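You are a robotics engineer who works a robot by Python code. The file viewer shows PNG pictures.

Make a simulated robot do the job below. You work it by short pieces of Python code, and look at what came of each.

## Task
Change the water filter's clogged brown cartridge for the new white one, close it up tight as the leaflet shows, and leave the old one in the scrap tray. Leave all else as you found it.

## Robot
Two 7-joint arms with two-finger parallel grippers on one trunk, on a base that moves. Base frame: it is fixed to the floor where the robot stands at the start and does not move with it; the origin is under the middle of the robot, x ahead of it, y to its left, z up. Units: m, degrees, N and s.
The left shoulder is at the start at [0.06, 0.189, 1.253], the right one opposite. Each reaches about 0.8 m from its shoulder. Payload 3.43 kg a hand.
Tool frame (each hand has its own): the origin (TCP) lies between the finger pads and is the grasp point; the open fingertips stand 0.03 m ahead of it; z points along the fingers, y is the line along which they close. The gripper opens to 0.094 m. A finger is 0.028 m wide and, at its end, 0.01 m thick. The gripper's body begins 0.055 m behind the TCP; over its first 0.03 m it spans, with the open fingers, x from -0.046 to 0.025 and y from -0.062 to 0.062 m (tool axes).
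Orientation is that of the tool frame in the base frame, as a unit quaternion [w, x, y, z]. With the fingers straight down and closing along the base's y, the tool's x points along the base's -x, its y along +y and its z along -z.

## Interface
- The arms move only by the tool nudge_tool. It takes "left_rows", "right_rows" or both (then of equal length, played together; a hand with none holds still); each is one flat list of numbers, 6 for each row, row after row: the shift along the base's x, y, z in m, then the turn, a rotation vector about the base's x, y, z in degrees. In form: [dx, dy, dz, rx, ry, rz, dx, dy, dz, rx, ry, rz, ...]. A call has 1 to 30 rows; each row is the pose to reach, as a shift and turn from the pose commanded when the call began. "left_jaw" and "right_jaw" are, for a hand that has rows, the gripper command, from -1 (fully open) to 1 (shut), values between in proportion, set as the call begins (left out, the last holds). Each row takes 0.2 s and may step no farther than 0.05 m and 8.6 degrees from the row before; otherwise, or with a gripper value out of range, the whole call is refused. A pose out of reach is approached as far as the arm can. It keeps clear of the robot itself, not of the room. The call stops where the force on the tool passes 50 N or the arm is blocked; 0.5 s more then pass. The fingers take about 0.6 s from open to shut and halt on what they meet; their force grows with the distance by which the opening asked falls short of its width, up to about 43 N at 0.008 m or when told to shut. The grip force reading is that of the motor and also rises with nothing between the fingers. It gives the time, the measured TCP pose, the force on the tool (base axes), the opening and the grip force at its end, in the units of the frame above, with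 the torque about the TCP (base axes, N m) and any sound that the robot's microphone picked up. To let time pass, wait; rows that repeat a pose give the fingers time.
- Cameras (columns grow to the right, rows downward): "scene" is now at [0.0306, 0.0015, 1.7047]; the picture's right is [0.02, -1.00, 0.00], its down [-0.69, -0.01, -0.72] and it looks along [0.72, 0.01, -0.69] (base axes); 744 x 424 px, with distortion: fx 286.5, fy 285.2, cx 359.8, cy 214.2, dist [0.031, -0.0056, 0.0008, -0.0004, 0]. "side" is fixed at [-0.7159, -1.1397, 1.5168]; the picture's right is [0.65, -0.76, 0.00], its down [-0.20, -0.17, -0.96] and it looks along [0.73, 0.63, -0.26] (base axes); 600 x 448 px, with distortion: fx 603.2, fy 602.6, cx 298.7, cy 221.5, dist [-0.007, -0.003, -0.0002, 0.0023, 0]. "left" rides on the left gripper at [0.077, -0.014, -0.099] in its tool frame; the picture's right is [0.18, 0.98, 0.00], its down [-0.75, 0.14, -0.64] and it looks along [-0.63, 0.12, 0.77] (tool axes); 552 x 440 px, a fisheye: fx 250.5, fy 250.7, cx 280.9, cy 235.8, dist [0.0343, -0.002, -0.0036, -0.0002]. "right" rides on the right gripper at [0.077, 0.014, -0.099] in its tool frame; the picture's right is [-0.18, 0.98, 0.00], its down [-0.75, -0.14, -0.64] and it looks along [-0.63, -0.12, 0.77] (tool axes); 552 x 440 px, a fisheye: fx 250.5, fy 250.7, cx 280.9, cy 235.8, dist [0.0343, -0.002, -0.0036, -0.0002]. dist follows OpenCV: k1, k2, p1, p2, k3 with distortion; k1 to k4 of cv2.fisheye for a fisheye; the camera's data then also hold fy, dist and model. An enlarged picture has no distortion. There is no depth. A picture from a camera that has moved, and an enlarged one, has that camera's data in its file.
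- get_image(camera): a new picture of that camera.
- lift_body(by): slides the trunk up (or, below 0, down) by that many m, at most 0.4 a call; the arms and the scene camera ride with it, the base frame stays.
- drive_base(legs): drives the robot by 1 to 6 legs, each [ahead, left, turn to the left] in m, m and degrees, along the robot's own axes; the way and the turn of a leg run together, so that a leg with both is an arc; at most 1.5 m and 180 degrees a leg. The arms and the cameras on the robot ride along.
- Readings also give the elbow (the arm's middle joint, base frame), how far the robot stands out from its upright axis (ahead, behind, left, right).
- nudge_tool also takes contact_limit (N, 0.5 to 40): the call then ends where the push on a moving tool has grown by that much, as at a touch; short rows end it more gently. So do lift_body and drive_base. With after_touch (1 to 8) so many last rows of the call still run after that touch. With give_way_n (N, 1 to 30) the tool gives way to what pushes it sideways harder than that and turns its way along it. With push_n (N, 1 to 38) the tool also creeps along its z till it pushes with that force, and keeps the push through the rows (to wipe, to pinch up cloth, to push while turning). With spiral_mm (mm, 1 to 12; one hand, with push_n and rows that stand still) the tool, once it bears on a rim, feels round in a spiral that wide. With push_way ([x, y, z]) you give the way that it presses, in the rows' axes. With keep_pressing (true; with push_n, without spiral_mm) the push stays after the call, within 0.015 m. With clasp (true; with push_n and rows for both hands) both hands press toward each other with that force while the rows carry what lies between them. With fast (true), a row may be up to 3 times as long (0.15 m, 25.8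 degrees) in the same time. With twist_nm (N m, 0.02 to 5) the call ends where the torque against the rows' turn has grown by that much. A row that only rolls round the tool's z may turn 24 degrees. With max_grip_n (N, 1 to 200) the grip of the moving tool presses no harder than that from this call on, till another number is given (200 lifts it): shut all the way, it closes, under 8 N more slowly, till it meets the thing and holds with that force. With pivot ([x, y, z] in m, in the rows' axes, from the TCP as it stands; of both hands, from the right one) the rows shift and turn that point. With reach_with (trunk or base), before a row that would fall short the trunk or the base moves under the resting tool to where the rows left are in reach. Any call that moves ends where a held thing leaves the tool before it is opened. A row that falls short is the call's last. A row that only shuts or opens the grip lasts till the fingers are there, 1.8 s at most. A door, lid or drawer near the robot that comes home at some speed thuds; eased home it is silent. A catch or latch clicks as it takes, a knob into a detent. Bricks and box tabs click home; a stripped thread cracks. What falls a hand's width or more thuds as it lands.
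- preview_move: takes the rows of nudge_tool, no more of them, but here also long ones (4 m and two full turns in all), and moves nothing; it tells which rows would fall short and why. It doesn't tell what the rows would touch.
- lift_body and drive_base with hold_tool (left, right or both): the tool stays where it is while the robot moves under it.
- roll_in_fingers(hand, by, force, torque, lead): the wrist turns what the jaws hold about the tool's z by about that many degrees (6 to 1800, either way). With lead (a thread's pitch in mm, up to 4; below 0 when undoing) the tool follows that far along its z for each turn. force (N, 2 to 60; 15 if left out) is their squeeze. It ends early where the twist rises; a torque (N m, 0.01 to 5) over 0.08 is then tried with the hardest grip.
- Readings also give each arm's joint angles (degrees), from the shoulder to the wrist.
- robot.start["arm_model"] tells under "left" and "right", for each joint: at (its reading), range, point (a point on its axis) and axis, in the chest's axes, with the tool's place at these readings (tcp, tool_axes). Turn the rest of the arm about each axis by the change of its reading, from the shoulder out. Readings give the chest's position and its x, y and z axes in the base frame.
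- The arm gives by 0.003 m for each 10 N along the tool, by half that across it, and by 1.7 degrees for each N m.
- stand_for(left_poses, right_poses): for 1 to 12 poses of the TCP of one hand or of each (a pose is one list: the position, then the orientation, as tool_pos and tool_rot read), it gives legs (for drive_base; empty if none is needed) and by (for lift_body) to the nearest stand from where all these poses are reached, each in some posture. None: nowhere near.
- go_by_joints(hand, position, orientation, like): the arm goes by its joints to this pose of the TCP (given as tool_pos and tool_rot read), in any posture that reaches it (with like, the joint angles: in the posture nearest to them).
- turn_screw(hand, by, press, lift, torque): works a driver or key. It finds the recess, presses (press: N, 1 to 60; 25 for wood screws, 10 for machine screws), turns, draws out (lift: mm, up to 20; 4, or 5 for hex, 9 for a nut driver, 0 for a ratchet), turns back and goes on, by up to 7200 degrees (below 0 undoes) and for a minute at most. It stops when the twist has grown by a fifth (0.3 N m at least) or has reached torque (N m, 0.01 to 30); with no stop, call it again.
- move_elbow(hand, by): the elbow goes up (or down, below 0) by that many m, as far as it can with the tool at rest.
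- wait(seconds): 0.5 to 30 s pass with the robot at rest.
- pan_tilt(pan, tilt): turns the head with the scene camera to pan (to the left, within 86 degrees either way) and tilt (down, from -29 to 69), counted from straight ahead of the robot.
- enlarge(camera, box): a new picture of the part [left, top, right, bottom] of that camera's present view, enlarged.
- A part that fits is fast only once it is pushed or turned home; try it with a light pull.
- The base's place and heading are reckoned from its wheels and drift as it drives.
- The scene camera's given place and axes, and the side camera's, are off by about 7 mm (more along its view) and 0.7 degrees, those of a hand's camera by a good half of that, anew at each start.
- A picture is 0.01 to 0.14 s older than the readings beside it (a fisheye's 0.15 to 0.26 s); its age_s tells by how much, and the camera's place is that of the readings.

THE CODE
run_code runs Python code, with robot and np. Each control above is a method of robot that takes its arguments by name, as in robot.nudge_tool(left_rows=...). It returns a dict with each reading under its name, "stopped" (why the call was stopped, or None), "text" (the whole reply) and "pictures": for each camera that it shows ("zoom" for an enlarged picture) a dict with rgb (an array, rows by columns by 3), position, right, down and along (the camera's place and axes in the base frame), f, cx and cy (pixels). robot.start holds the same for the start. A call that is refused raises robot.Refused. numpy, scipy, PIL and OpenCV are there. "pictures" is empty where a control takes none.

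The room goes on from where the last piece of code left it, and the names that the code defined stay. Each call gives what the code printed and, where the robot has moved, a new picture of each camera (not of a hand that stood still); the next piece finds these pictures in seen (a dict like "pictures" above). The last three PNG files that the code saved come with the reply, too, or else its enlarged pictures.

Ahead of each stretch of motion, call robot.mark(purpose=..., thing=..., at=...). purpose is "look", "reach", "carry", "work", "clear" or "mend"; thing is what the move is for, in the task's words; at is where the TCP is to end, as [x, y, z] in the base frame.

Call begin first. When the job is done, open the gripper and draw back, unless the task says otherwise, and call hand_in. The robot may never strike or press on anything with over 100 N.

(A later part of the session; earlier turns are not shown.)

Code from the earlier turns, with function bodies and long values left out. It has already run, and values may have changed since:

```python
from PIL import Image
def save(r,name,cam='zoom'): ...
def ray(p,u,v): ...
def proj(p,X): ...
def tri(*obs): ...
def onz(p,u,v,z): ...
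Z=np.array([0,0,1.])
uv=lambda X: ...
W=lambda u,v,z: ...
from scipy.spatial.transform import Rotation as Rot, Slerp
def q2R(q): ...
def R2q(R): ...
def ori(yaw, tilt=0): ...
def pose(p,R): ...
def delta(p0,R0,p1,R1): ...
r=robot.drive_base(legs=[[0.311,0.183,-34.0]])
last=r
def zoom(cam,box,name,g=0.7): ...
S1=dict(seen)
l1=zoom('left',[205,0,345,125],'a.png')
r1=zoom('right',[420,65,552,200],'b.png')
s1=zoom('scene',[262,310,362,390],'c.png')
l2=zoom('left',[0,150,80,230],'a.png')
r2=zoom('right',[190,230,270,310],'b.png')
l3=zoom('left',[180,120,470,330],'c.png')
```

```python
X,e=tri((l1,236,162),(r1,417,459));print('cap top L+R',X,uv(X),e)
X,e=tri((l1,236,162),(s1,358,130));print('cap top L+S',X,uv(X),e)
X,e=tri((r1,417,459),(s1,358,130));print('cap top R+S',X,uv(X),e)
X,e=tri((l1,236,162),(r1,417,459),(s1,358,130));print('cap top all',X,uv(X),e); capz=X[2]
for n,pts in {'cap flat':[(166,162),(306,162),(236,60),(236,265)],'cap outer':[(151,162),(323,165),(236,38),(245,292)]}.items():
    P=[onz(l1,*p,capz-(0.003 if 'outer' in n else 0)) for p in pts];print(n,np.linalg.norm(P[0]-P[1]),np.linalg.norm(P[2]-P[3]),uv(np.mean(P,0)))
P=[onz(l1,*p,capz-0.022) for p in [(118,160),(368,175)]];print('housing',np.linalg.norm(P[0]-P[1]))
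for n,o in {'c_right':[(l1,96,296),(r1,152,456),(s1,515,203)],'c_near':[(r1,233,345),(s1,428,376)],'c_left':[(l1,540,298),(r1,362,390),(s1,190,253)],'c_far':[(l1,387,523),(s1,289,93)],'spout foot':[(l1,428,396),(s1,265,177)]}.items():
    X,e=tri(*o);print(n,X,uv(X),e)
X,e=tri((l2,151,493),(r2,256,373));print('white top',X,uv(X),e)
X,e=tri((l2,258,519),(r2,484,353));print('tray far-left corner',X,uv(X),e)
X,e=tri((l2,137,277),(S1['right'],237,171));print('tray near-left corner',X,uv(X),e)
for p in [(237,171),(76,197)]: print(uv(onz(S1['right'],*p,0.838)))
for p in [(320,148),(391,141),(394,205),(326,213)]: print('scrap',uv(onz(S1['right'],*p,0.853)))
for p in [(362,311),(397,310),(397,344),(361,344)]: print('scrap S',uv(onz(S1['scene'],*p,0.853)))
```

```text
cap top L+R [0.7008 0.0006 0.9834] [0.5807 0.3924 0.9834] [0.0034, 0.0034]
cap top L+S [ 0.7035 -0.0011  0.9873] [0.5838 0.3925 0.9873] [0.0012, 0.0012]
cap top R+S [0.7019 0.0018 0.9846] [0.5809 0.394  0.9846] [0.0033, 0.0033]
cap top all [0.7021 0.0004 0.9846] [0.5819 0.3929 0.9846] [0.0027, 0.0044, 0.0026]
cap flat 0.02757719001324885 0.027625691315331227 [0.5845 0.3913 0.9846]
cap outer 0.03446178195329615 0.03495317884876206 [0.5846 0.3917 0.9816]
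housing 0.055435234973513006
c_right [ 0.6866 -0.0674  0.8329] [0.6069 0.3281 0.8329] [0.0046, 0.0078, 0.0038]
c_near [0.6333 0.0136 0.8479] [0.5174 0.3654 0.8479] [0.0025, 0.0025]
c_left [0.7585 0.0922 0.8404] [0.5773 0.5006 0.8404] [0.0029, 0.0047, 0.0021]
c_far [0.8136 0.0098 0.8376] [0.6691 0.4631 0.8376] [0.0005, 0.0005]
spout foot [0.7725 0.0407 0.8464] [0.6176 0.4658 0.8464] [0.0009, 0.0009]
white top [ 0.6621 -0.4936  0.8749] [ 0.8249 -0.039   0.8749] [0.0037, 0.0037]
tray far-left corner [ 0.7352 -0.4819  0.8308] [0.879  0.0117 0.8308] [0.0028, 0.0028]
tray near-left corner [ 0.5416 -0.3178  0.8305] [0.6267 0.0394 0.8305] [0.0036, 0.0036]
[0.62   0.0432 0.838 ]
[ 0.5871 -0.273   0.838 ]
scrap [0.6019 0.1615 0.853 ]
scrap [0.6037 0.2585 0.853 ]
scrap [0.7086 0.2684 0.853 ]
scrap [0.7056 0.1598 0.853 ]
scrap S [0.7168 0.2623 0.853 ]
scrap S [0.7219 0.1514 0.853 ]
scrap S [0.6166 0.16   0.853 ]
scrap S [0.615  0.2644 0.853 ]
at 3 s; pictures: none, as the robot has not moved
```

```python
from scipy.interpolate import CubicSpline, PchipInterpolator
YAW=-34.0
def cur(h): return np.array(last[h+'_tool_pos']),q2R(last[h+'_tool_rot'])
def jaw(g): return float(np.clip(1-2*g/0.094,-1,1))
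def rounded(pts,r=0.04,n=12):
    pts=[np.array(p,float) for p in pts]; out=[pts[0]]
    for i in range(1,len(pts)-1):
        a,b,c=pts[i-1],pts[i],pts[i+1]
        ri=r[i-1] if hasattr(r,'__len__') else r
        la,lc=np.linalg.norm(a-b),np.linalg.norm(c-b)
        p0=b+(a-b)/la*min(ri,la*(0.5 if i>1 else 1)); p2=b+(c-b)/lc*min(ri,lc*(0.5 if i<len(pts)-2 else 1))
        for t in np.linspace(0,1,n): out.append((1-t)**2*p0+2*t*(1-t)*b+t*t*p2)
    out.append(pts[-1]); return np.array(out)
def path(h,pts,R1=None,n=None,step=0.035,r=0.04,rot=(0,1),ease=True):
    p0,R0=cur(h); R1=R0 if R1 is None else R1
    P=rounded([p0]+list(pts),r); s=np.r_[0,np.cumsum(np.linalg.norm(np.diff(P,axis=0),axis=1)+1e-9)]
    rv=(R1*R0.inv()).as_rotvec(degrees=True)
    if n is None: n=int(max(1,np.ceil(s[-1]/step),np.ceil(np.linalg.norm(rv)/6.0/(rot[1]-rot[0]))))
    t=np.arange(1,n+1)/n
    f=0.5*t+0.5*(3*t*t-2*t**3) if ease else t
    Q=np.stack([np.interp(f*s[-1],s,P[:,k]) for k in range(3)],1)
    g=np.clip((t-rot[0])/(rot[1]-rot[0]),0,1)
    return np.hstack([Q-p0,g[:,None]*rv])
fl=lambda a:[float(x) for x in np.ravel(a)]
def chk(a):
    d=np.diff(np.vstack([np.zeros(6),a]),axis=0);return len(a),np.linalg.norm(d[:,:3],axis=1).max(),np.linalg.norm(d[:,3:],axis=1).max()
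def show(r,hs=('left','right')):
    global last
    last=r
    print('stopped:',r['stopped'],'t',r['time_s'])
    for h in hs:
        R=q2R(r[h+'_tool_rot']);M=R.as_matrix()
        print(h,'uvz',uv(np.array(r[h+'_tool_pos'])),'yaw',round(np.degrees(np.arctan2(-M[0,1],M[1,1]))-YAW,1),'z_tool',uv(M[:,2]),'F',uv(np.array(r[h+'_contact_force'])).round(1),'M',uv(np.array(r[h+'_moment'])).round(2),'gap',r[h+'_finger_gap'],'grip',r[h+'_grasp_force'],'j',r[h+'_joint angles'])
    std=('time_s','left_','right_','trunk','robot x','stands','chest','head')
    for l in r['text'].split('\n'):
        if not l.startswith(std): print('  >',l)
RL=ori(YAW-45,48); hL=W(0.707,-0.707,0)
pL=W(0.587,0.473,0.846)-0.0143*hL+0.029*Z
rowsL=path('left',[W(0.545,0.525,1.075),pL+0.02*Z],RL,n=14,r=0.07,rot=(0,0.7))
rowsR=path('right',[W(0.575,0.30,1.063),W(0.583,0.393,1.045)],ori(YAW),n=14)
print(chk(rowsL),chk(rowsR))
for a,b in zip(rowsL,rowsR): print(uv(cur('left')[0]+a[:3]),uv(cur('right')[0]+b[:3]))
print(robot.preview_move(left_rows=fl(rowsL),right_rows=fl(rowsR))['text'])
```

```text
(14, np.float64(0.02828055630881901), np.float64(6.626512110487886)) (14, np.float64(0.024557063313409247), np.float64(0.01288096249138057))
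[0.6729 0.4308 1.064 ] [0.5627 0.131  1.0635]
[0.6583 0.4415 1.0652] [0.5638 0.1464 1.0634]
[0.6409 0.4543 1.0667] [0.5652 0.1649 1.0634]
[0.6212 0.4688 1.0684] [0.5667 0.1858 1.0633]
[0.5998 0.4846 1.0702] [0.5683 0.2085 1.0633]
[0.5772 0.5008 1.0679] [0.5701 0.2324 1.0632]
[0.5588 0.5124 1.0508] [0.5719 0.2569 1.0631]
[0.5552 0.5122 1.0228] [0.5737 0.2813 1.0625]
[0.5591 0.5065 0.9956] [0.5755 0.3051 1.0606]
[0.5636 0.5006 0.9701] [0.5774 0.3276 1.0575]
[0.5678 0.4951 0.9466] [0.5791 0.3481 1.0537]
[0.5714 0.4903 0.9258] [0.5807 0.3662 1.0502]
[0.5745 0.4862 0.9083] [0.582  0.3814 1.0472]
[0.5769 0.4831 0.895 ] [0.583 0.393 1.045]
left hand would fall short: row 12, 13, 14 (row 12: joint 3, 7 at its end (1 is at the shoulder); short by 0.022 m and 0.0 degrees; another posture of the arm reaches the last pose; with reach_with the robot looks for a place from which the rows are in reach)
at 3 s; pictures: scene, side
```

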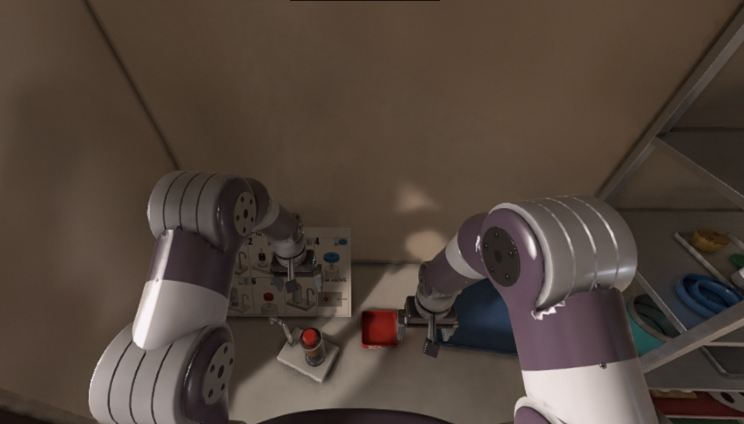

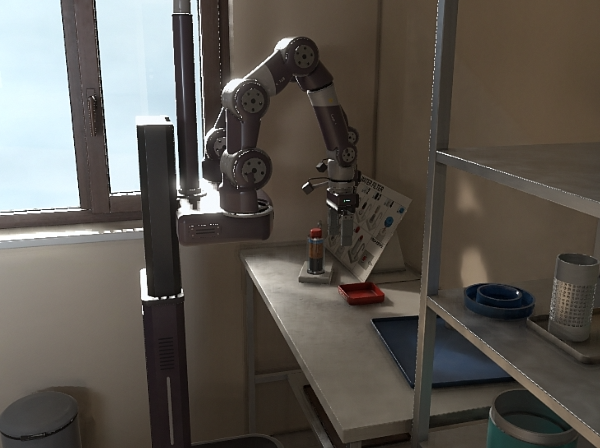

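```python
AM=robot.start['arm_model']
def fk(h,q,rd=None):
    rd=rd or last; m=AM[h]; R=Rot.identity(); t=np.zeros(3); pts=[]
    for i in range(7):
        p=np.array(m['point'][i]); a=np.array(m['axis'][i]); a=a/np.linalg.norm(a)
        pts.append(R.apply(p)+t)
        Ri=Rot.from_rotvec(a*np.radians(q[i]-m['at'][i]))
        t=R.apply(p-Ri.apply(p))+t; R=R*Ri
    C=np.array(rd['chest axes']).T; c=np.array(rd['chest position'])
    T=Rot.from_matrix(C)*R*Rot.from_matrix(np.array(m['tool_axes']).T)
    return C@(R.apply(m['tcp'])+t)+c,T,[C@p+c for p in pts]
print(fk('left',last['left_joint angles'])[0],last['left_tool_pos'])
for hd,tl in [(-45,40),(-45,35),(-35,48),(-30,45),(-25,45),(-35,40),(-55,40),(-60,48),(-55,35),(-20,40)]:
    RL=ori(YAW+hd,tl); hL=W(np.cos(np.radians(hd)),np.sin(np.radians(hd)),0)
    t=np.radians(tl)
    pL=W(0.587,0.473,0.846)+hL*(-0.03*np.sin(t)+0.012*np.cos(t))+Z*(0.03*np.cos(t)+0.012*np.sin(t))
    rowsL=path('left',[W(0.545,0.525,1.075),pL-0.015*Z],RL,n=14,r=0.07,rot=(0,0.7))
    print(hd,tl,robot.preview_move(left_rows=fl(rowsL))['text'][:200])
```

```text
[ 0.8032 -0.0324  1.0664] [0.8034, -0.0322, 1.063]
-45 40 left hand would fall short: row 12, 13, 14 (row 12: joint 3, 7 at its end (1 is at the shoulder); short by 0.023 m and 0.0 degrees; another posture of the arm reaches the last pose; with reach_with th
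-45 35 left hand would fall short: row 13, 14 (row 13: joint 3, 7 at its end (1 is at the shoulder); short by 0.011 m and 1.0 degrees; another posture of the arm reaches the last pose; with reach_with the ro
-35 48 left hand would fall short: row 10, 11, 12, 13, 14 (row 10: joint 3, 7 at its end (1 is at the shoulder); short by 0.025 m and 4.0 degrees; another posture of the arm reaches the last pose; with reach
-30 45 left hand would fall short: row 10, 11, 12, 13, 14 (row 10: joint 3, 7 at its end (1 is at the shoulder); short by 0.027 m and 4.0 degrees; another posture of the arm reaches the last pose; with reach
-25 45 left hand would fall short: row 9, 10, 11, 12, 13, 14 (row 9: joint 2, 3, 7 at its end (1 is at the shoulder); short by 0.005 m and 1.0 degrees; another posture of the arm reaches the last pose; with 
-35 40 left hand would fall short: row 10, 11, 12, 13, 14 (row 10: joint 3, 7 at its end (1 is at the shoulder); short by 0.006 m and 1.0 degrees; another posture of the arm reaches the last pose; with reach
-55 40 every row is in reach
-60 48 every row is in reach
-55 35 every row is in reach
-20 40 left hand would fall short: row 10, 11, 12, 13, 14 (row 10: joint 2, 3, 7 at its end (1 is at the shoulder); short by 0.028 m and 4.0 degrees; another posture of the arm reaches the last pose; with re
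at 3 s; pictures: scene, side
```

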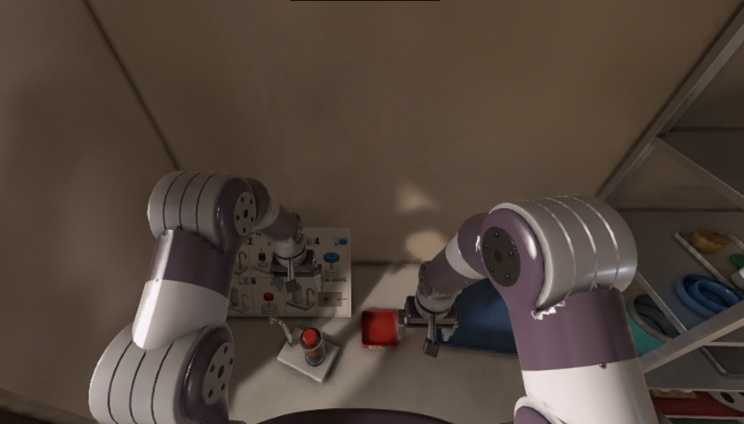

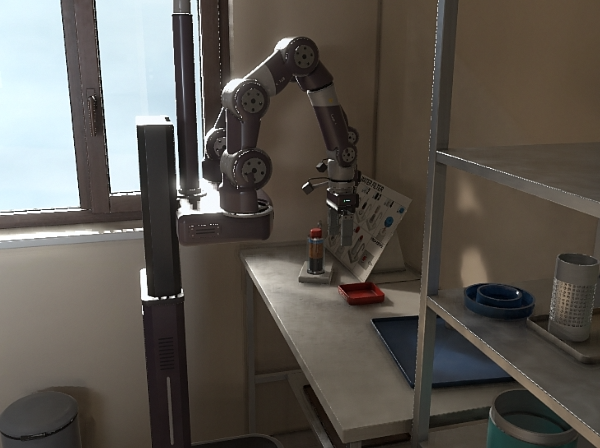

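```python
l4=zoom('left',[310,60,410,140],'a.png')
X,e=tri((S1['left'],394,126),(s1,160,72));print('tip',uv(X),e)
X,e=tri((S1['left'],385,116),(s1,163,38));print('top',uv(X),e)
ad=W(0.397,0.918,0);bd=W(-0.918,0.397,0);foot=W(0.618,0.466,0.846)
spout=[foot+Z*z for z in np.linspace(0,0.12,13)]+[foot+Z*0.12+ad*0.025*(1-np.cos(a))+Z*0.025*np.sin(a) for a in np.linspace(0,np.pi,10)]+[foot+ad*0.05+Z*0.105]
spout=np.array(spout)
axis=np.array([W(0.583,0.393,z) for z in np.linspace(0.85,0.965,12)])
def boxd(P,p,R,lo,hi):
    Q=R.inv().apply(P-p); return np.linalg.norm(np.maximum(0,np.maximum(np.array(lo)-Q,Q-np.array(hi))),axis=1).min()
def clear(P,p,R,gap=0):
    return min(boxd(P,p,R,[-0.048,-0.064,-0.14],[0.027,0.064,-0.055]),boxd(P,p,R,[-0.014,-gap/2-0.016,-0.055],[0.014,gap/2+0.016,0.03]),boxd(P,p,R,[0.05,-0.04,-0.13],[0.105,0.04,-0.075]))
p0,R0=cur('left')
for hd,tl,a,b in [(-55,45,0.072,0.031),(-55,48,0.072,0.031),(-60,48,0.072,0.031),(-52,45,0.075,0.031),(-55,42,0.075,0.031)]:
    RL=ori(YAW+hd,tl); hL=W(np.cos(np.radians(hd)),np.sin(np.radians(hd)),0); t=np.radians(tl)
    pL=W(0.583,0.393,0.846)+ad*a+bd*b+hL*(-0.03*np.sin(t)+0.012*np.cos(t))+Z*(0.03*np.cos(t)+0.012*np.sin(t))
    rowsL=path('left',[W(0.53,0.535,1.085),pL-0.008*Z],RL,n=14,r=0.06,rot=(0,0.7))
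    c=[clear(spout,p0+w[:3],Rot.from_rotvec(w[3:],degrees=True)*R0,0.094 if i<2 else 0)-0.005 for i,w in enumerate(rowsL)]
    print(hd,tl,np.round(c,3),'housing',round(clear(axis,pL,RL)-0.028,3),'Rfinger',round(clear(np.array([W(0.569,0.445,z) for z in (0.91,0.93,0.95,0.98)]),pL,RL),3),robot.preview_move(left_rows=fl(rowsL))['text'][:100])
```

```text
tip [0.6358 0.5137 0.9417] [0.0064, 0.0064]
top [0.6294 0.4947 0.9796] [0.0035, 0.0035]
-55 45 [0.049 0.043 0.042 0.047 0.06  0.076 0.072 0.052 0.042 0.032 0.023 0.016 0.01  0.006] housing 0.026 Rfinger 0.031 every row is in reach
-55 48 [0.049 0.043 0.042 0.046 0.06  0.076 0.072 0.052 0.042 0.032 0.024 0.016 0.011 0.007] housing 0.027 Rfinger 0.032 every row is in reach
-60 48 [0.049 0.043 0.042 0.046 0.06  0.076 0.072 0.052 0.041 0.032 0.023 0.016 0.011 0.008] housing 0.028 Rfinger 0.033 every row is in reach
-52 45 [0.049 0.043 0.042 0.047 0.06  0.076 0.072 0.053 0.043 0.033 0.024 0.017 0.01  0.005] housing 0.029 Rfinger 0.031 left hand would fall short: row 13, 14 (row 13: joint 3, 7 at its end (1 is at the shoulder); short 
-55 42 [0.049 0.043 0.042 0.047 0.06  0.075 0.072 0.052 0.043 0.032 0.023 0.016 0.01  0.005] housing 0.028 Rfinger 0.027 every row is in reach
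at 3 s; pictures: scene, side, a.png
```

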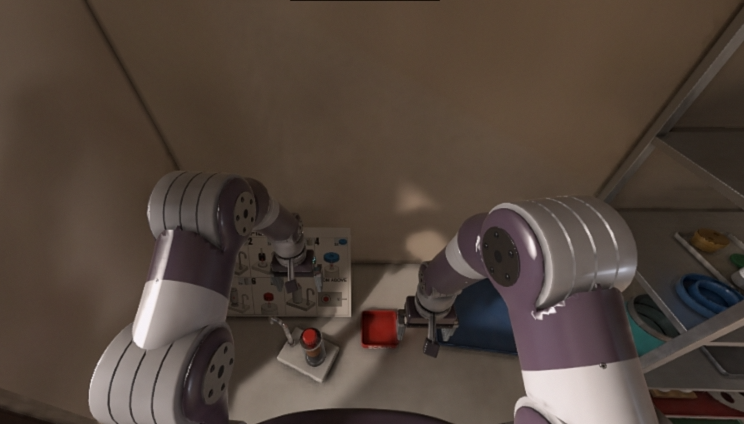

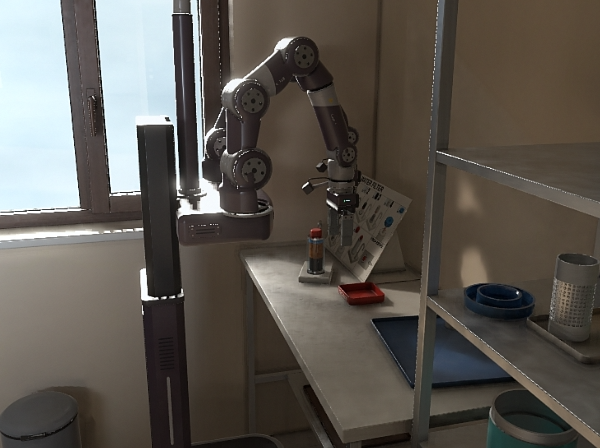

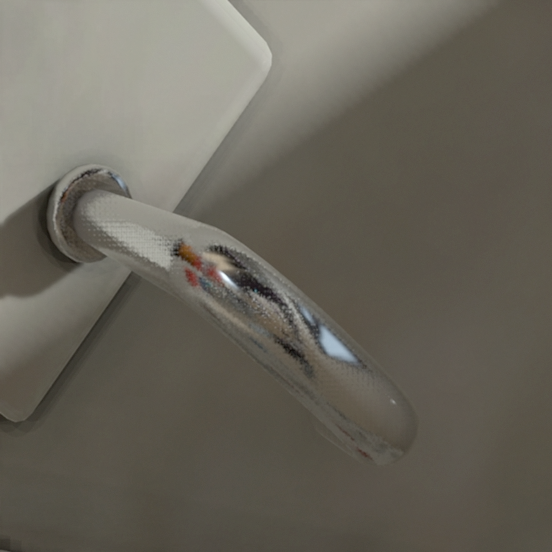

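```python
res=[]
tipc=np.array([[sx*0.012,sy*0.009,0.03] for sx in (-1,1) for sy in (-1,1)])
camc=np.array([[x,y,z] for x in (0.05,0.105) for y in (-0.04,0.015) for z in (-0.13,-0.075)])
rf=np.array([W(0.583+du,0.445,z) for z in (0.91,0.93,0.95,0.98) for du in (-0.014,0.014)])
def leftpose(hd,tl,ro,a,b):
    RL=ori(YAW+hd,tl)*Rot.from_euler('z',ro,degrees=True)
    T=RL.apply(tipc); low=T[T[:,2]<T[:,2].min()+0.001].mean(0)
    return W(0.583,0.393,0.846)+ad*a+bd*b-low,RL
for hd in (-70,-65,-60,-55,-50,-45):
  for tl in (40,45,50,55):
    for ro in (-45,-30,-15,0,15,30,45):
      for a,b in ((0.06,0.031),(0.066,0.031),(0.072,0.031)):
        pL,RL=leftpose(hd,tl,ro,a,b)
        c=[clear(spout,pL,RL)-0.005,clear(axis,pL,RL)-0.028,clear(rf,pL,RL),(pL+RL.apply(camc))[:,2].min()-0.826]
        res.append((min(c),hd,tl,ro,a,b,np.round(c,3)))
res.sort(key=lambda x:-x[0])
k=0
for x in res[:60]:
    pL,RL=leftpose(*x[1:6])
    rowsL=path('left',[W(0.53,0.535,1.085),pL-0.008*Z],RL,n=14,r=0.06,rot=(0,0.7))
    t=robot.preview_move(left_rows=fl(rowsL))['text'][:90]
    if t.startswith('every'): print(x,t); k+=1
    if k>8: break
print(res[0])
```

```text
(np.float64(0.015940660893404155), -70, 50, -15, 0.066, 0.031, array([0.016, 0.021, 0.027, 0.017])) every row is in reach
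(np.float64(0.015424994455421406), -65, 50, -15, 0.066, 0.031, array([0.015, 0.02 , 0.027, 0.017])) every row is in reach
(np.float64(0.015283813568250915), -65, 50, -15, 0.06, 0.031, array([0.019, 0.015, 0.024, 0.017])) every row is in reach
(np.float64(0.01517093222698726), -70, 50, -30, 0.06, 0.031, array([0.015, 0.016, 0.022, 0.023])) every row is in reach
(np.float64(0.014606395918028904), -65, 50, -30, 0.06, 0.031, array([0.015, 0.015, 0.021, 0.023])) every row is in reach
(np.float64(0.01429979945247831), -70, 50, -15, 0.06, 0.031, array([0.014, 0.017, 0.025, 0.017])) every row is in reach
(np.float64(0.014279927590347193), -60, 50, -15, 0.066, 0.031, array([0.014, 0.019, 0.026, 0.017])) every row is in reach
(np.float64(0.01423576618797974), -60, 45, -15, 0.066, 0.031, array([0.014, 0.017, 0.023, 0.03 ])) every row is in reach
(np.float64(0.01420149076474284), -60, 50, -15, 0.06, 0.031, array([0.019, 0.014, 0.023, 0.017])) every row is in reach
(np.float64(0.015940660893404155), -70, 50, -15, 0.066, 0.031, array([0.016, 0.021, 0.027, 0.017]))
at 3 s; pictures: scene, side
```

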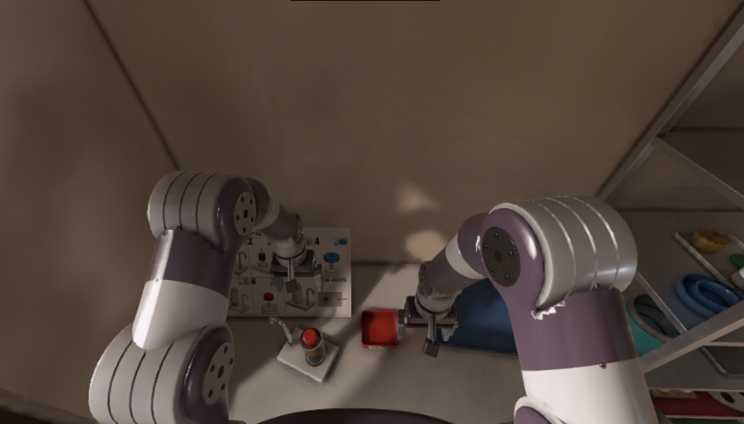

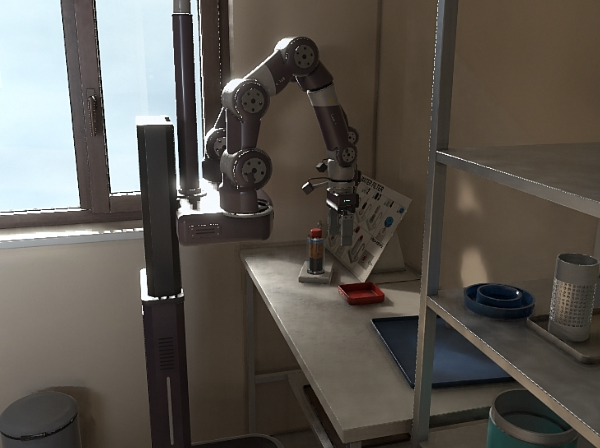

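```python
pL,RL=leftpose(-62,47,-15,0.066,0.031)
preL=pL+0.015*Z+W(-0.006,0.004,0)
rowsL=path('left',[W(0.53,0.535,1.085),preL],RL,n=14,r=0.06,rot=(0,0.7))
rowsR=path('right',[W(0.575,0.30,1.063),W(0.583,0.393,1.04)],ori(YAW),n=14)
p0,R0=cur('left')
print(np.round([clear(spout,p0+w[:3],Rot.from_rotvec(w[3:],degrees=True)*R0,0.094 if i<2 else 0)-0.005 for i,w in enumerate(rowsL)],3),chk(rowsL))
t=robot.preview_move(left_rows=fl(rowsL),right_rows=fl(rowsR))['text'];print(t)
if t.startswith('every'):
    robot.mark(purpose='reach',thing='red cap, and the filter base to steady it',at=fl(W(0.583,0.393,1.04)))
    show(robot.nudge_tool(left_rows=fl(rowsL),right_rows=fl(rowsR),left_jaw=1.0,right_jaw=jaw(0.056)))
```

```text
[0.048 0.042 0.043 0.044 0.056 0.071 0.077 0.061 0.047 0.039 0.031 0.026 0.022 0.019] (14, np.float64(0.03154413319472816), np.float64(6.69108547539953))
every row is in reach
stopped: None t 6.7
left uvz [0.563  0.4773 0.8939] yaw -51.8 z_tool [ 0.3378 -0.6453 -0.6852] F [-0.2 -0.3  0. ] M [-0.01  0.   -0.01] gap 0.0 grip 33.7 j [39.8, 26.9, 83.7, 68.3, 77.0, 46.9, -163.4]
right uvz [0.5796 0.3924 1.0413] yaw -0.1 z_tool [-0.0019 -0.0006 -1.    ] F [-0.3  0.3 -0.5] M [0.   0.01 0.01] gap 0.0559 grip 0.1 j [-48.8, 29.8, 29.2, 83.8, 0.2, 37.2, 48.6]
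  > left joints allow a turn about the tool's z of: [10.0, -360.0]
  > right joints allow a turn about the tool's z of: [120.0, -220.0]
at 7 s; pictures: scene, right, left, side
```

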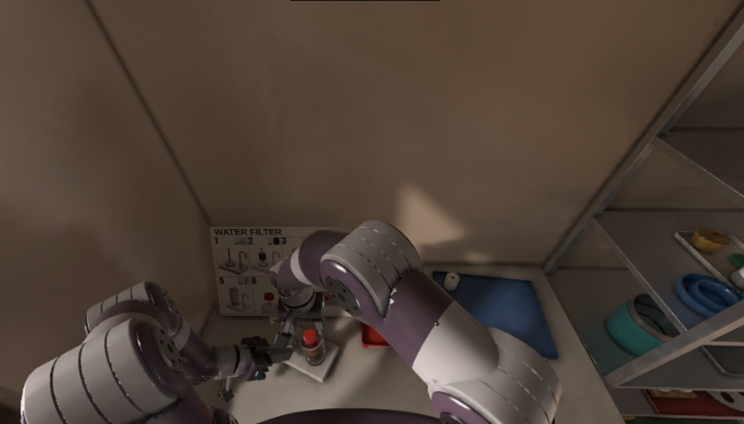

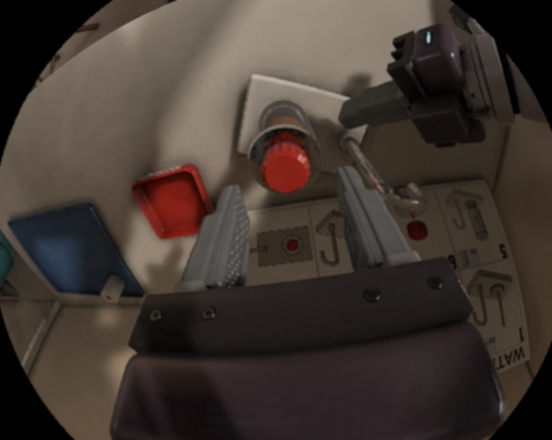

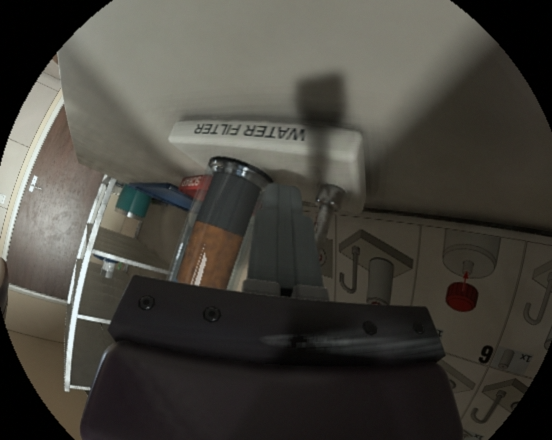

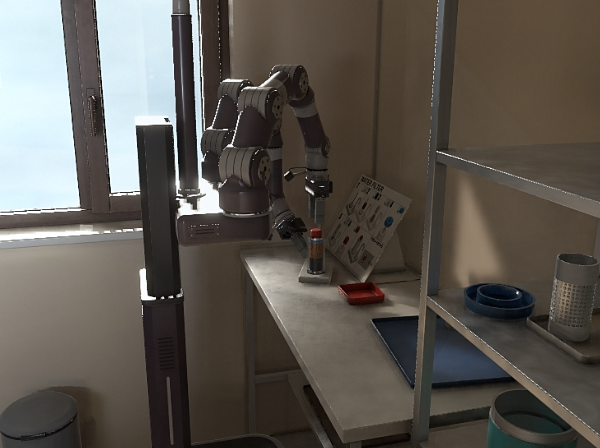

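```python
S2=dict(seen)
r3=zoom('right',[210,90,380,260],'a.png')
d3=zoom('side',[270,185,365,290],'b.png')
l5=zoom('left',[420,220,530,380],'c.png');Image.open('c.png').rotate(180).save('c.png')
```

```text
at 7 s; pictures: a.png, b.png, c.png
```

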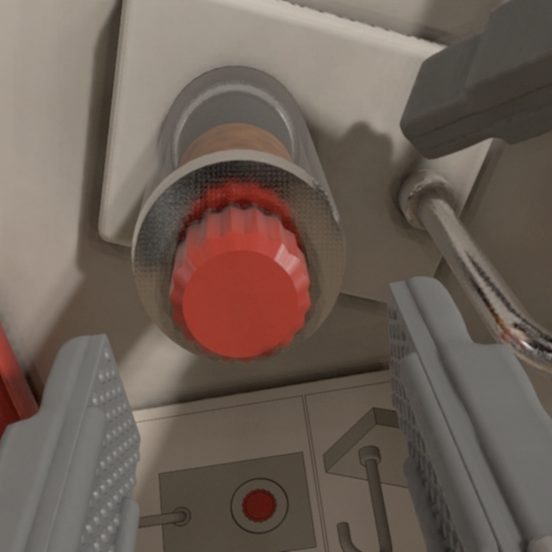

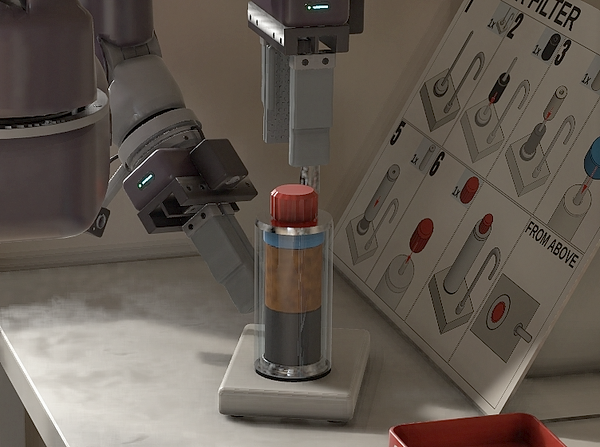

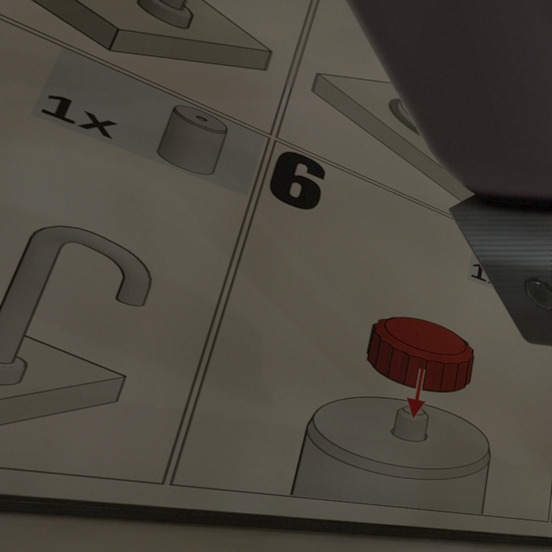

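```python
r4=zoom('right',[185,175,275,295],'a.png',0.8)
r5=zoom('right',[320,160,420,275],'b.png',0.8)
d4=zoom('side',[295,195,340,245],'c.png',0.7)
p,R=cur('right');g=last['right_finger_gap']
for nm,zz,s in (('a',r4,-1),('b',r5,1)):
    print(nm,zz['f'],[proj(zz,p+R.apply([x,s*g/2,z]))[0].round(0) for x,z in ((0.014,0.03),(-0.014,0.03),(0.014,0),(-0.014,0))])
for s in (-1,1): print([proj(d4,p+R.apply([x,s*(g/2+y),0.03]))[0].round(0) for x in (0.014,-0.014) for y in (0,0.01)])
print(proj(d4,W(0.583,0.393,0.985)),d4['f'])
```

```text
a 1082.2 [array([281.,  63.]), array([341., 228.]), array([238., 193.]), array([313., 369.])]
b 1064.4 [array([45., 82.]), array([ 59., 259.]), array([ 83., 203.]), array([ 94., 395.])]
[array([291., 279.]), array([300., 286.]), array([369., 273.]), array([378., 281.])]
[array([246., 237.]), array([238., 230.]), array([322., 232.]), array([313., 225.])]
[[315.0549 325.8138]] 5384.2
at 7 s; pictures: a.png, b.png, c.png
```

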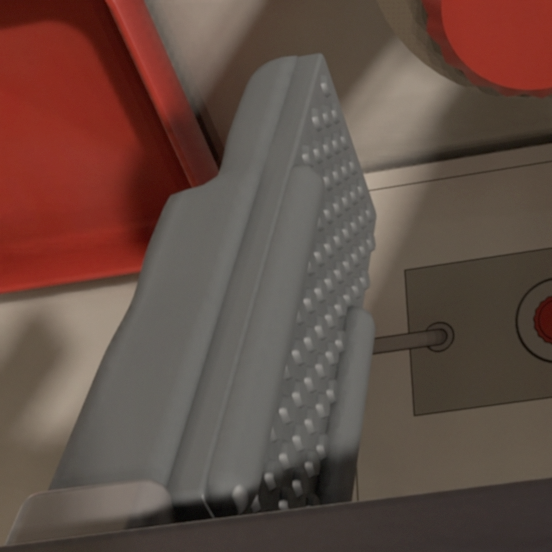

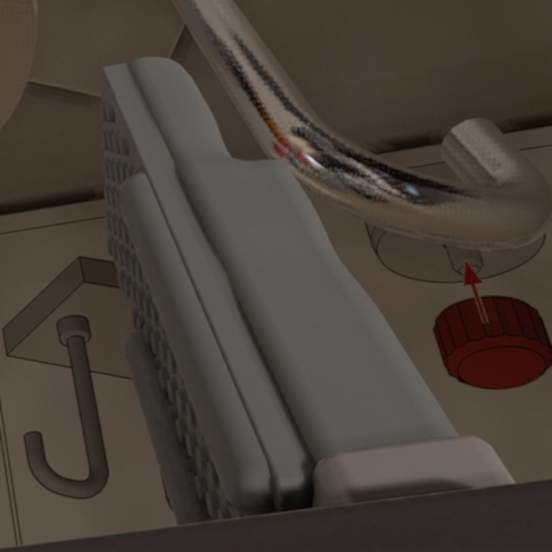

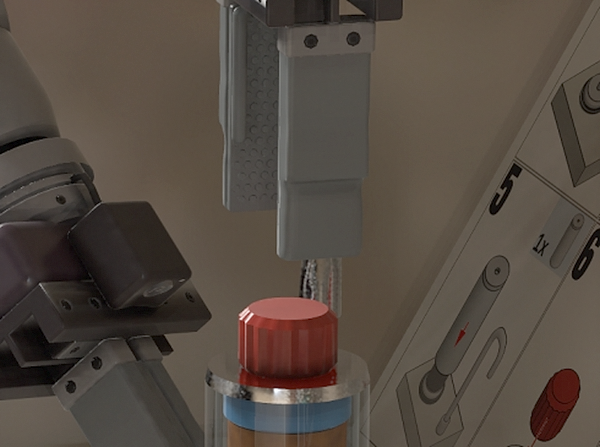

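```python
r6=zoom('right',[80,255,150,320],'a.png',0.7)
s2=zoom('scene',[425,260,490,305],'b.png',0.7)
r7=zoom('right',[235,195,450,290],'c.png',0.7)
```

```text
at 7 s; pictures: a.png, b.png, c.png
```

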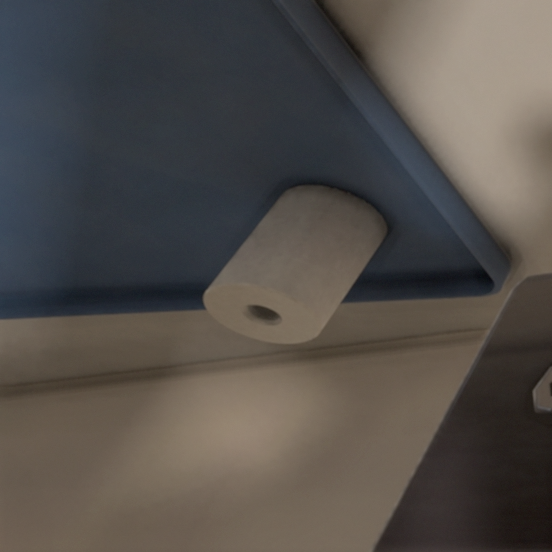

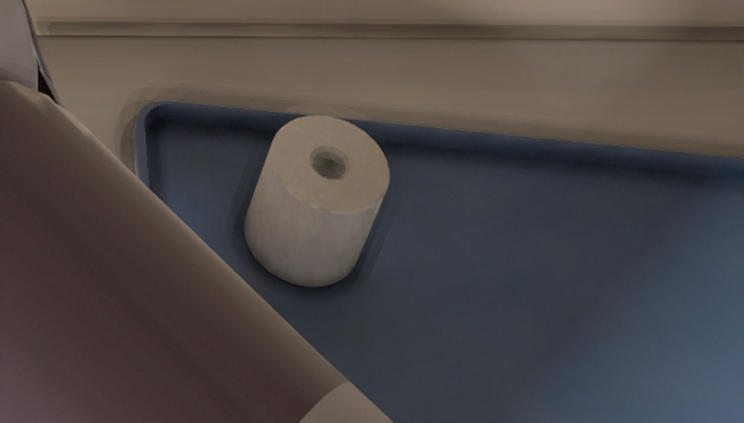

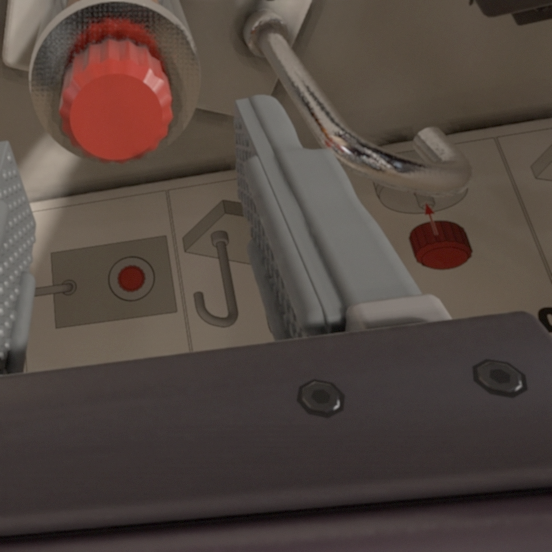

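```python
def crop(p,box,name,k=6,g=0.7):
    im=Image.fromarray((255*(p['rgb']/255.)**g).astype(np.uint8)).crop(box); im.resize((im.width*k,im.height*k),Image.BICUBIC).save(name)
crop(S1['right'],(180,150,400,240),'a.png',5)
crop(S1['right'],(430,185,552,260),'b.png',8)
s3=zoom('scene',[205,220,345,385],'c.png',0.7)
```

```text
at 7 s; pictures: a.png, b.png, c.png
```

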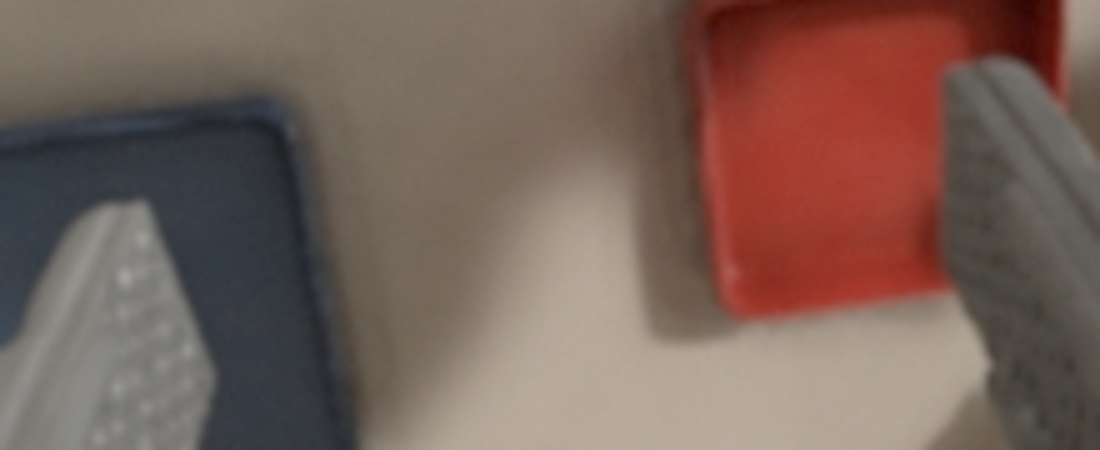

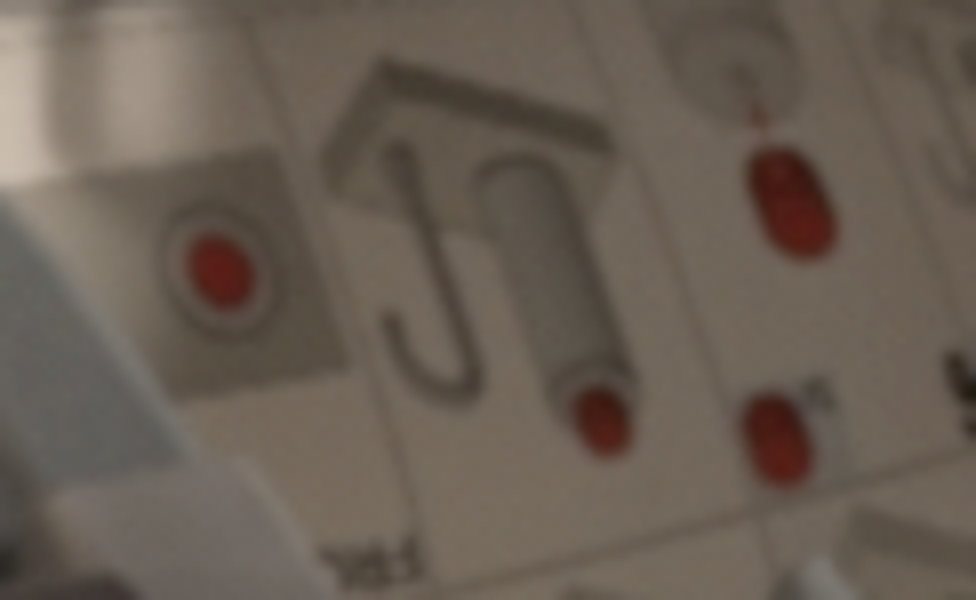

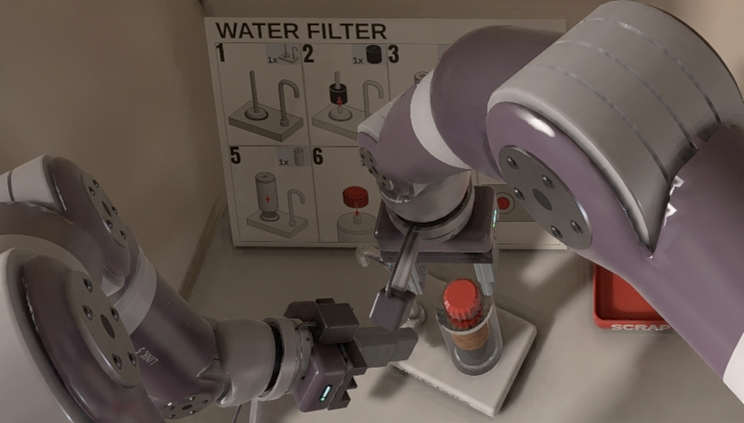

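```python
from scipy.optimize import least_squares
def corr(p,c):
    q=dict(p); M=np.stack([p['right'],p['down'],p['along']],1); M=Rot.from_matrix(M).as_matrix()
    q['position']=np.array(p['position'])+M@c[:3]; M2=M@Rot.from_rotvec(c[3:]).as_matrix()
    q['right'],q['down'],q['along']=M2.T; return q
pT,RT=cur('right'); gT=last['right_finger_gap']
S1r_as2=dict(S2['right'])
OBS=[ # name, cam, pic, u, v, sigma px
('cap','left',l1,236,162,2),('cap','right',r1,417,459,1.5),('cap','scene',s1,358,130,2),('cap','right',r3,240,304,1.5),('cap','side',d4,288,308,2),('cap','scene',s3,461,294,1.5),
('white','left',l2,151,493,1.5),('white','right',r2,256,373,2),('white','right',r6,264,314,2),('white','scene',s2,329,162,2),
('dot','right',r3,259,505,1.5),('dot','right',r7,132,278,1),('dot','left',l3,99,196,1),('dot','right',S1['right'],430+221/8-.5,185+271/8-.5,0.4),('dot','side',d3,499,311,1.5),('dot','scene',s3,504,203,1.5),('dot','left',l2,509,488,1),
('arrow6','right',r5,468,264,3),('arrow6','left',l5,551-414,551-419,3),('arrow6','scene',s3,357,221,2),('arrow6','left',l3,551-237,551-341,1.5),
('foot','left',l1,428,396,3),('foot','scene',s1,265,177,3),('foot','right',r3,426,200,3),
]
TOOL=[ # cam,pic,u,v,sig, tool pose, sx, sy, gap
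('right',r4,322,54,2,1,-1,gT),('right',r4,376,214,4,-1,-1,gT),('right',r5,104,67,2,1,1,gT),('right',r5,108,250,6,-1,1,gT),
('right',S1r_as2,180+146/5-.5,150+201/5-.5,0.6,1,-1,0.0943),('right',S1r_as2,180+216/5-.5,150+375/5-.5,0.8,-1,-1,0.0943),('right',S1r_as2,180+945/5-.5,150+68/5-.5,0.6,1,1,0.0943),
('side',d4,277,255,2,1,-1,gT),('side',d4,231,212,2,1,1,gT),
]
cams=['right','left','scene','side']; pri={'right':(0.003,0.3),'left':(0.003,0.3),'scene':(0.005,0.5),'side':(0.012,0.8)}
EXTRA=[]
def solve(verbose=True):
    names=sorted({o[0] for o in OBS})
    x0=np.r_[np.zeros(24),0.013,0.0,0.03,np.concatenate([tri(*[(o[2],o[3],o[4]) for o in OBS if o[0]==n])[0] for n in names])]
    def res(x):
        C={c:x[6*i:6*i+6] for i,c in enumerate(cams)}; wx,dy,tz=x[24:27]; P={n:x[27+3*i:30+3*i] for i,n in enumerate(names)}
        r=[]
        for n,c,p,u,v,s in OBS: r+=list((proj(corr(p,C[c]),P[n])[0]-[u,v])/np.hypot(s,p['f']*0.0005/np.linalg.norm(P[n]-p['position'])))
        for c,p,u,v,s,sx,sy,g in TOOL: r+=list((proj(corr(p,C[c]),pT+RT.apply([sx*wx,sy*(g/2+dy),tz]))[0]-[u,v])/s)
        for f in EXTRA: r+=list(f(C,P))
        for c in cams: r+=list(C[c][:3]/pri[c][0])+list(np.degrees(C[c][3:])/pri[c][1])
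        r+=[(wx-0.0135)/0.001,dy/0.001,(tz-0.03)/0.001]
        return np.array(r)
    s=least_squares(res,x0,x_scale=0.001); x=s.x
    sd=np.sqrt(np.diag(np.linalg.inv(s.jac.T@s.jac)))
    C={c:x[6*i:6*i+6] for i,c in enumerate(cams)}; P={n:x[27+3*i:30+3*i] for i,n in enumerate(names)}
    if verbose:
        print('cost',s.cost,len(s.fun),'finger',x[24:27])
        for c in cams: print(c,C[c][:3]*1000,np.degrees(C[c][3:]))
        for i,n in enumerate(names): print(n,uv(P[n]),sd[27+3*i:30+3*i])
        print(s.fun[:2*(len(OBS)+len(TOOL))].round(1))
    return C,P
C,P=solve()
```

```text
cost 16.75712898790234 93 finger [0.0137 0.0011 0.0302]
right [-6.6923  1.8792 -0.126 ] [-0.0191  0.0905  0.16  ]
left [ 0.2212 -3.8992 -2.3989] [0.2811 0.0331 0.0572]
scene [ 4.4723  4.3534 -0.3389] [-0.1238 -0.0339  0.3271]
side [ 1.0909 -0.0201 -4.9954] [-0.2664  0.1346  0.0879]
arrow6 [0.7243 0.5549 0.863 ] [0.0015 0.001  0.0015]
cap [0.5785 0.3904 0.9832] [0.0006 0.0006 0.0012]
dot [0.7368 0.3735 0.8787] [0.001  0.0009 0.0016]
foot [0.6117 0.4641 0.847 ] [0.0017 0.001  0.0048]
white [ 0.8228 -0.0444  0.8739] [0.0015 0.0018 0.0023]
[-0.3  0.1  0.2 -1.   0.8  0.9  0.9  0.7  0.4  0.   0.3 -0.1 -0.3  0.1 -0.1  0.6  0.2 -0.6 -0.2  0.1  0.2 -0.2 -0.5 -0.2  0.2 -0.2  0.2  1.   0.2
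  0.3 -0.6 -0.2  0.1 -0.6 -0.7 -0.8 -0.4 -0.2 -0.4 -1.8  1.2  0.4  0.   0.  -0.1  0.1 -0.1  0.1  0.1 -1.1 -0.  -0.1 -0.9 -0.1  0.3 -1.5 -0.   0.9
 -0.1  0.8  0.7  0.9  0.1 -0.2 -0.5 -0.1]
at 7 s; pictures: none, as the robot has not moved
```

```python
ROD=P['cap'].copy(); ROD[2]=0
pL,RL=leftpose(-62,47,-15,0.066,0.030); pL=pL+(ROD-W(0.583,0.393,0))
rowsL=path('left',[pL+0.004*Z],RL,n=4)
rowsR=path('right',[ROD+Z*1.025,ROD+Z*0.9968],ori(YAW),n=4,r=0.01)
print(chk(rowsL),chk(rowsR),uv(pL))
robot.mark(purpose='reach',thing='red cap, and the filter base to steady it',at=fl(ROD+Z*0.9968))
show(robot.nudge_tool(left_rows=fl(rowsL),right_rows=fl(rowsR)))
robot.mark(purpose='work',thing='filter base, held down',at=fl(pL))
show(robot.nudge_tool(left_rows=[0.]*6*5,push_n=18,push_way=[0,0,-1],keep_pressing=True))
r8=zoom('right',[200,110,390,300],'a.png')
d5=zoom('side',[280,205,350,290],'b.png')
```

```text
(4, np.float64(0.004442446825223976), np.float64(0.09326581317567663)) (4, np.float64(0.0132456183892392), np.float64(0.03480853101216977)) [0.5664 0.4713 0.8766]
stopped: None t 7.8
left uvz [0.5654 0.4726 0.88  ] yaw -51.5 z_tool [ 0.3457 -0.6458 -0.6808] F [ 0.7 -0.3  0.2] M [-0.    0.02 -0.01] gap 0.0 grip 33.4 j [38.5, 30.1, 84.8, 64.9, 79.8, 47.1, -164.9]
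right uvz [0.5797 0.3913 0.9972] yaw -0.1 z_tool [ 0.0031 -0.0032 -1.    ] F [0.  0.9 1.5] M [0.01 0.02 0.02] gap 0.0559 grip 0.1 j [-48.9, 34.8, 31.5, 82.0, -0.5, 31.6, 49.3]
  > left joints allow a turn about the tool's z of: [10.0, -360.0]
  > right joints allow a turn about the tool's z of: [120.0, -220.0]
stopped: None t 9.0
left uvz [0.5654 0.4717 0.8757] yaw -51.8 z_tool [ 0.3538 -0.6547 -0.668 ] F [ 0.5 -2.  18.8] M [-0.19 -0.24 -0.06] gap 0.0 grip 33.0 j [39.2, 32.5, 84.4, 62.9, 79.2, 48.0, -165.3]
right uvz [0.5781 0.3894 0.9956] yaw -0.1 z_tool [ 0.0044 -0.0007 -1.    ] F [ 0.1 -0.2 -0.3] M [ 0.02 -0.01 -0.01] gap 0.0559 grip 0.0 j [-48.9, 35.0, 31.5, 81.9, -0.5, 31.6, 49.4]
  > left joints allow a turn about the tool's z of: [10.0, -360.0]
at 9 s; pictures: scene, right, left, side, a.png, b.png
```

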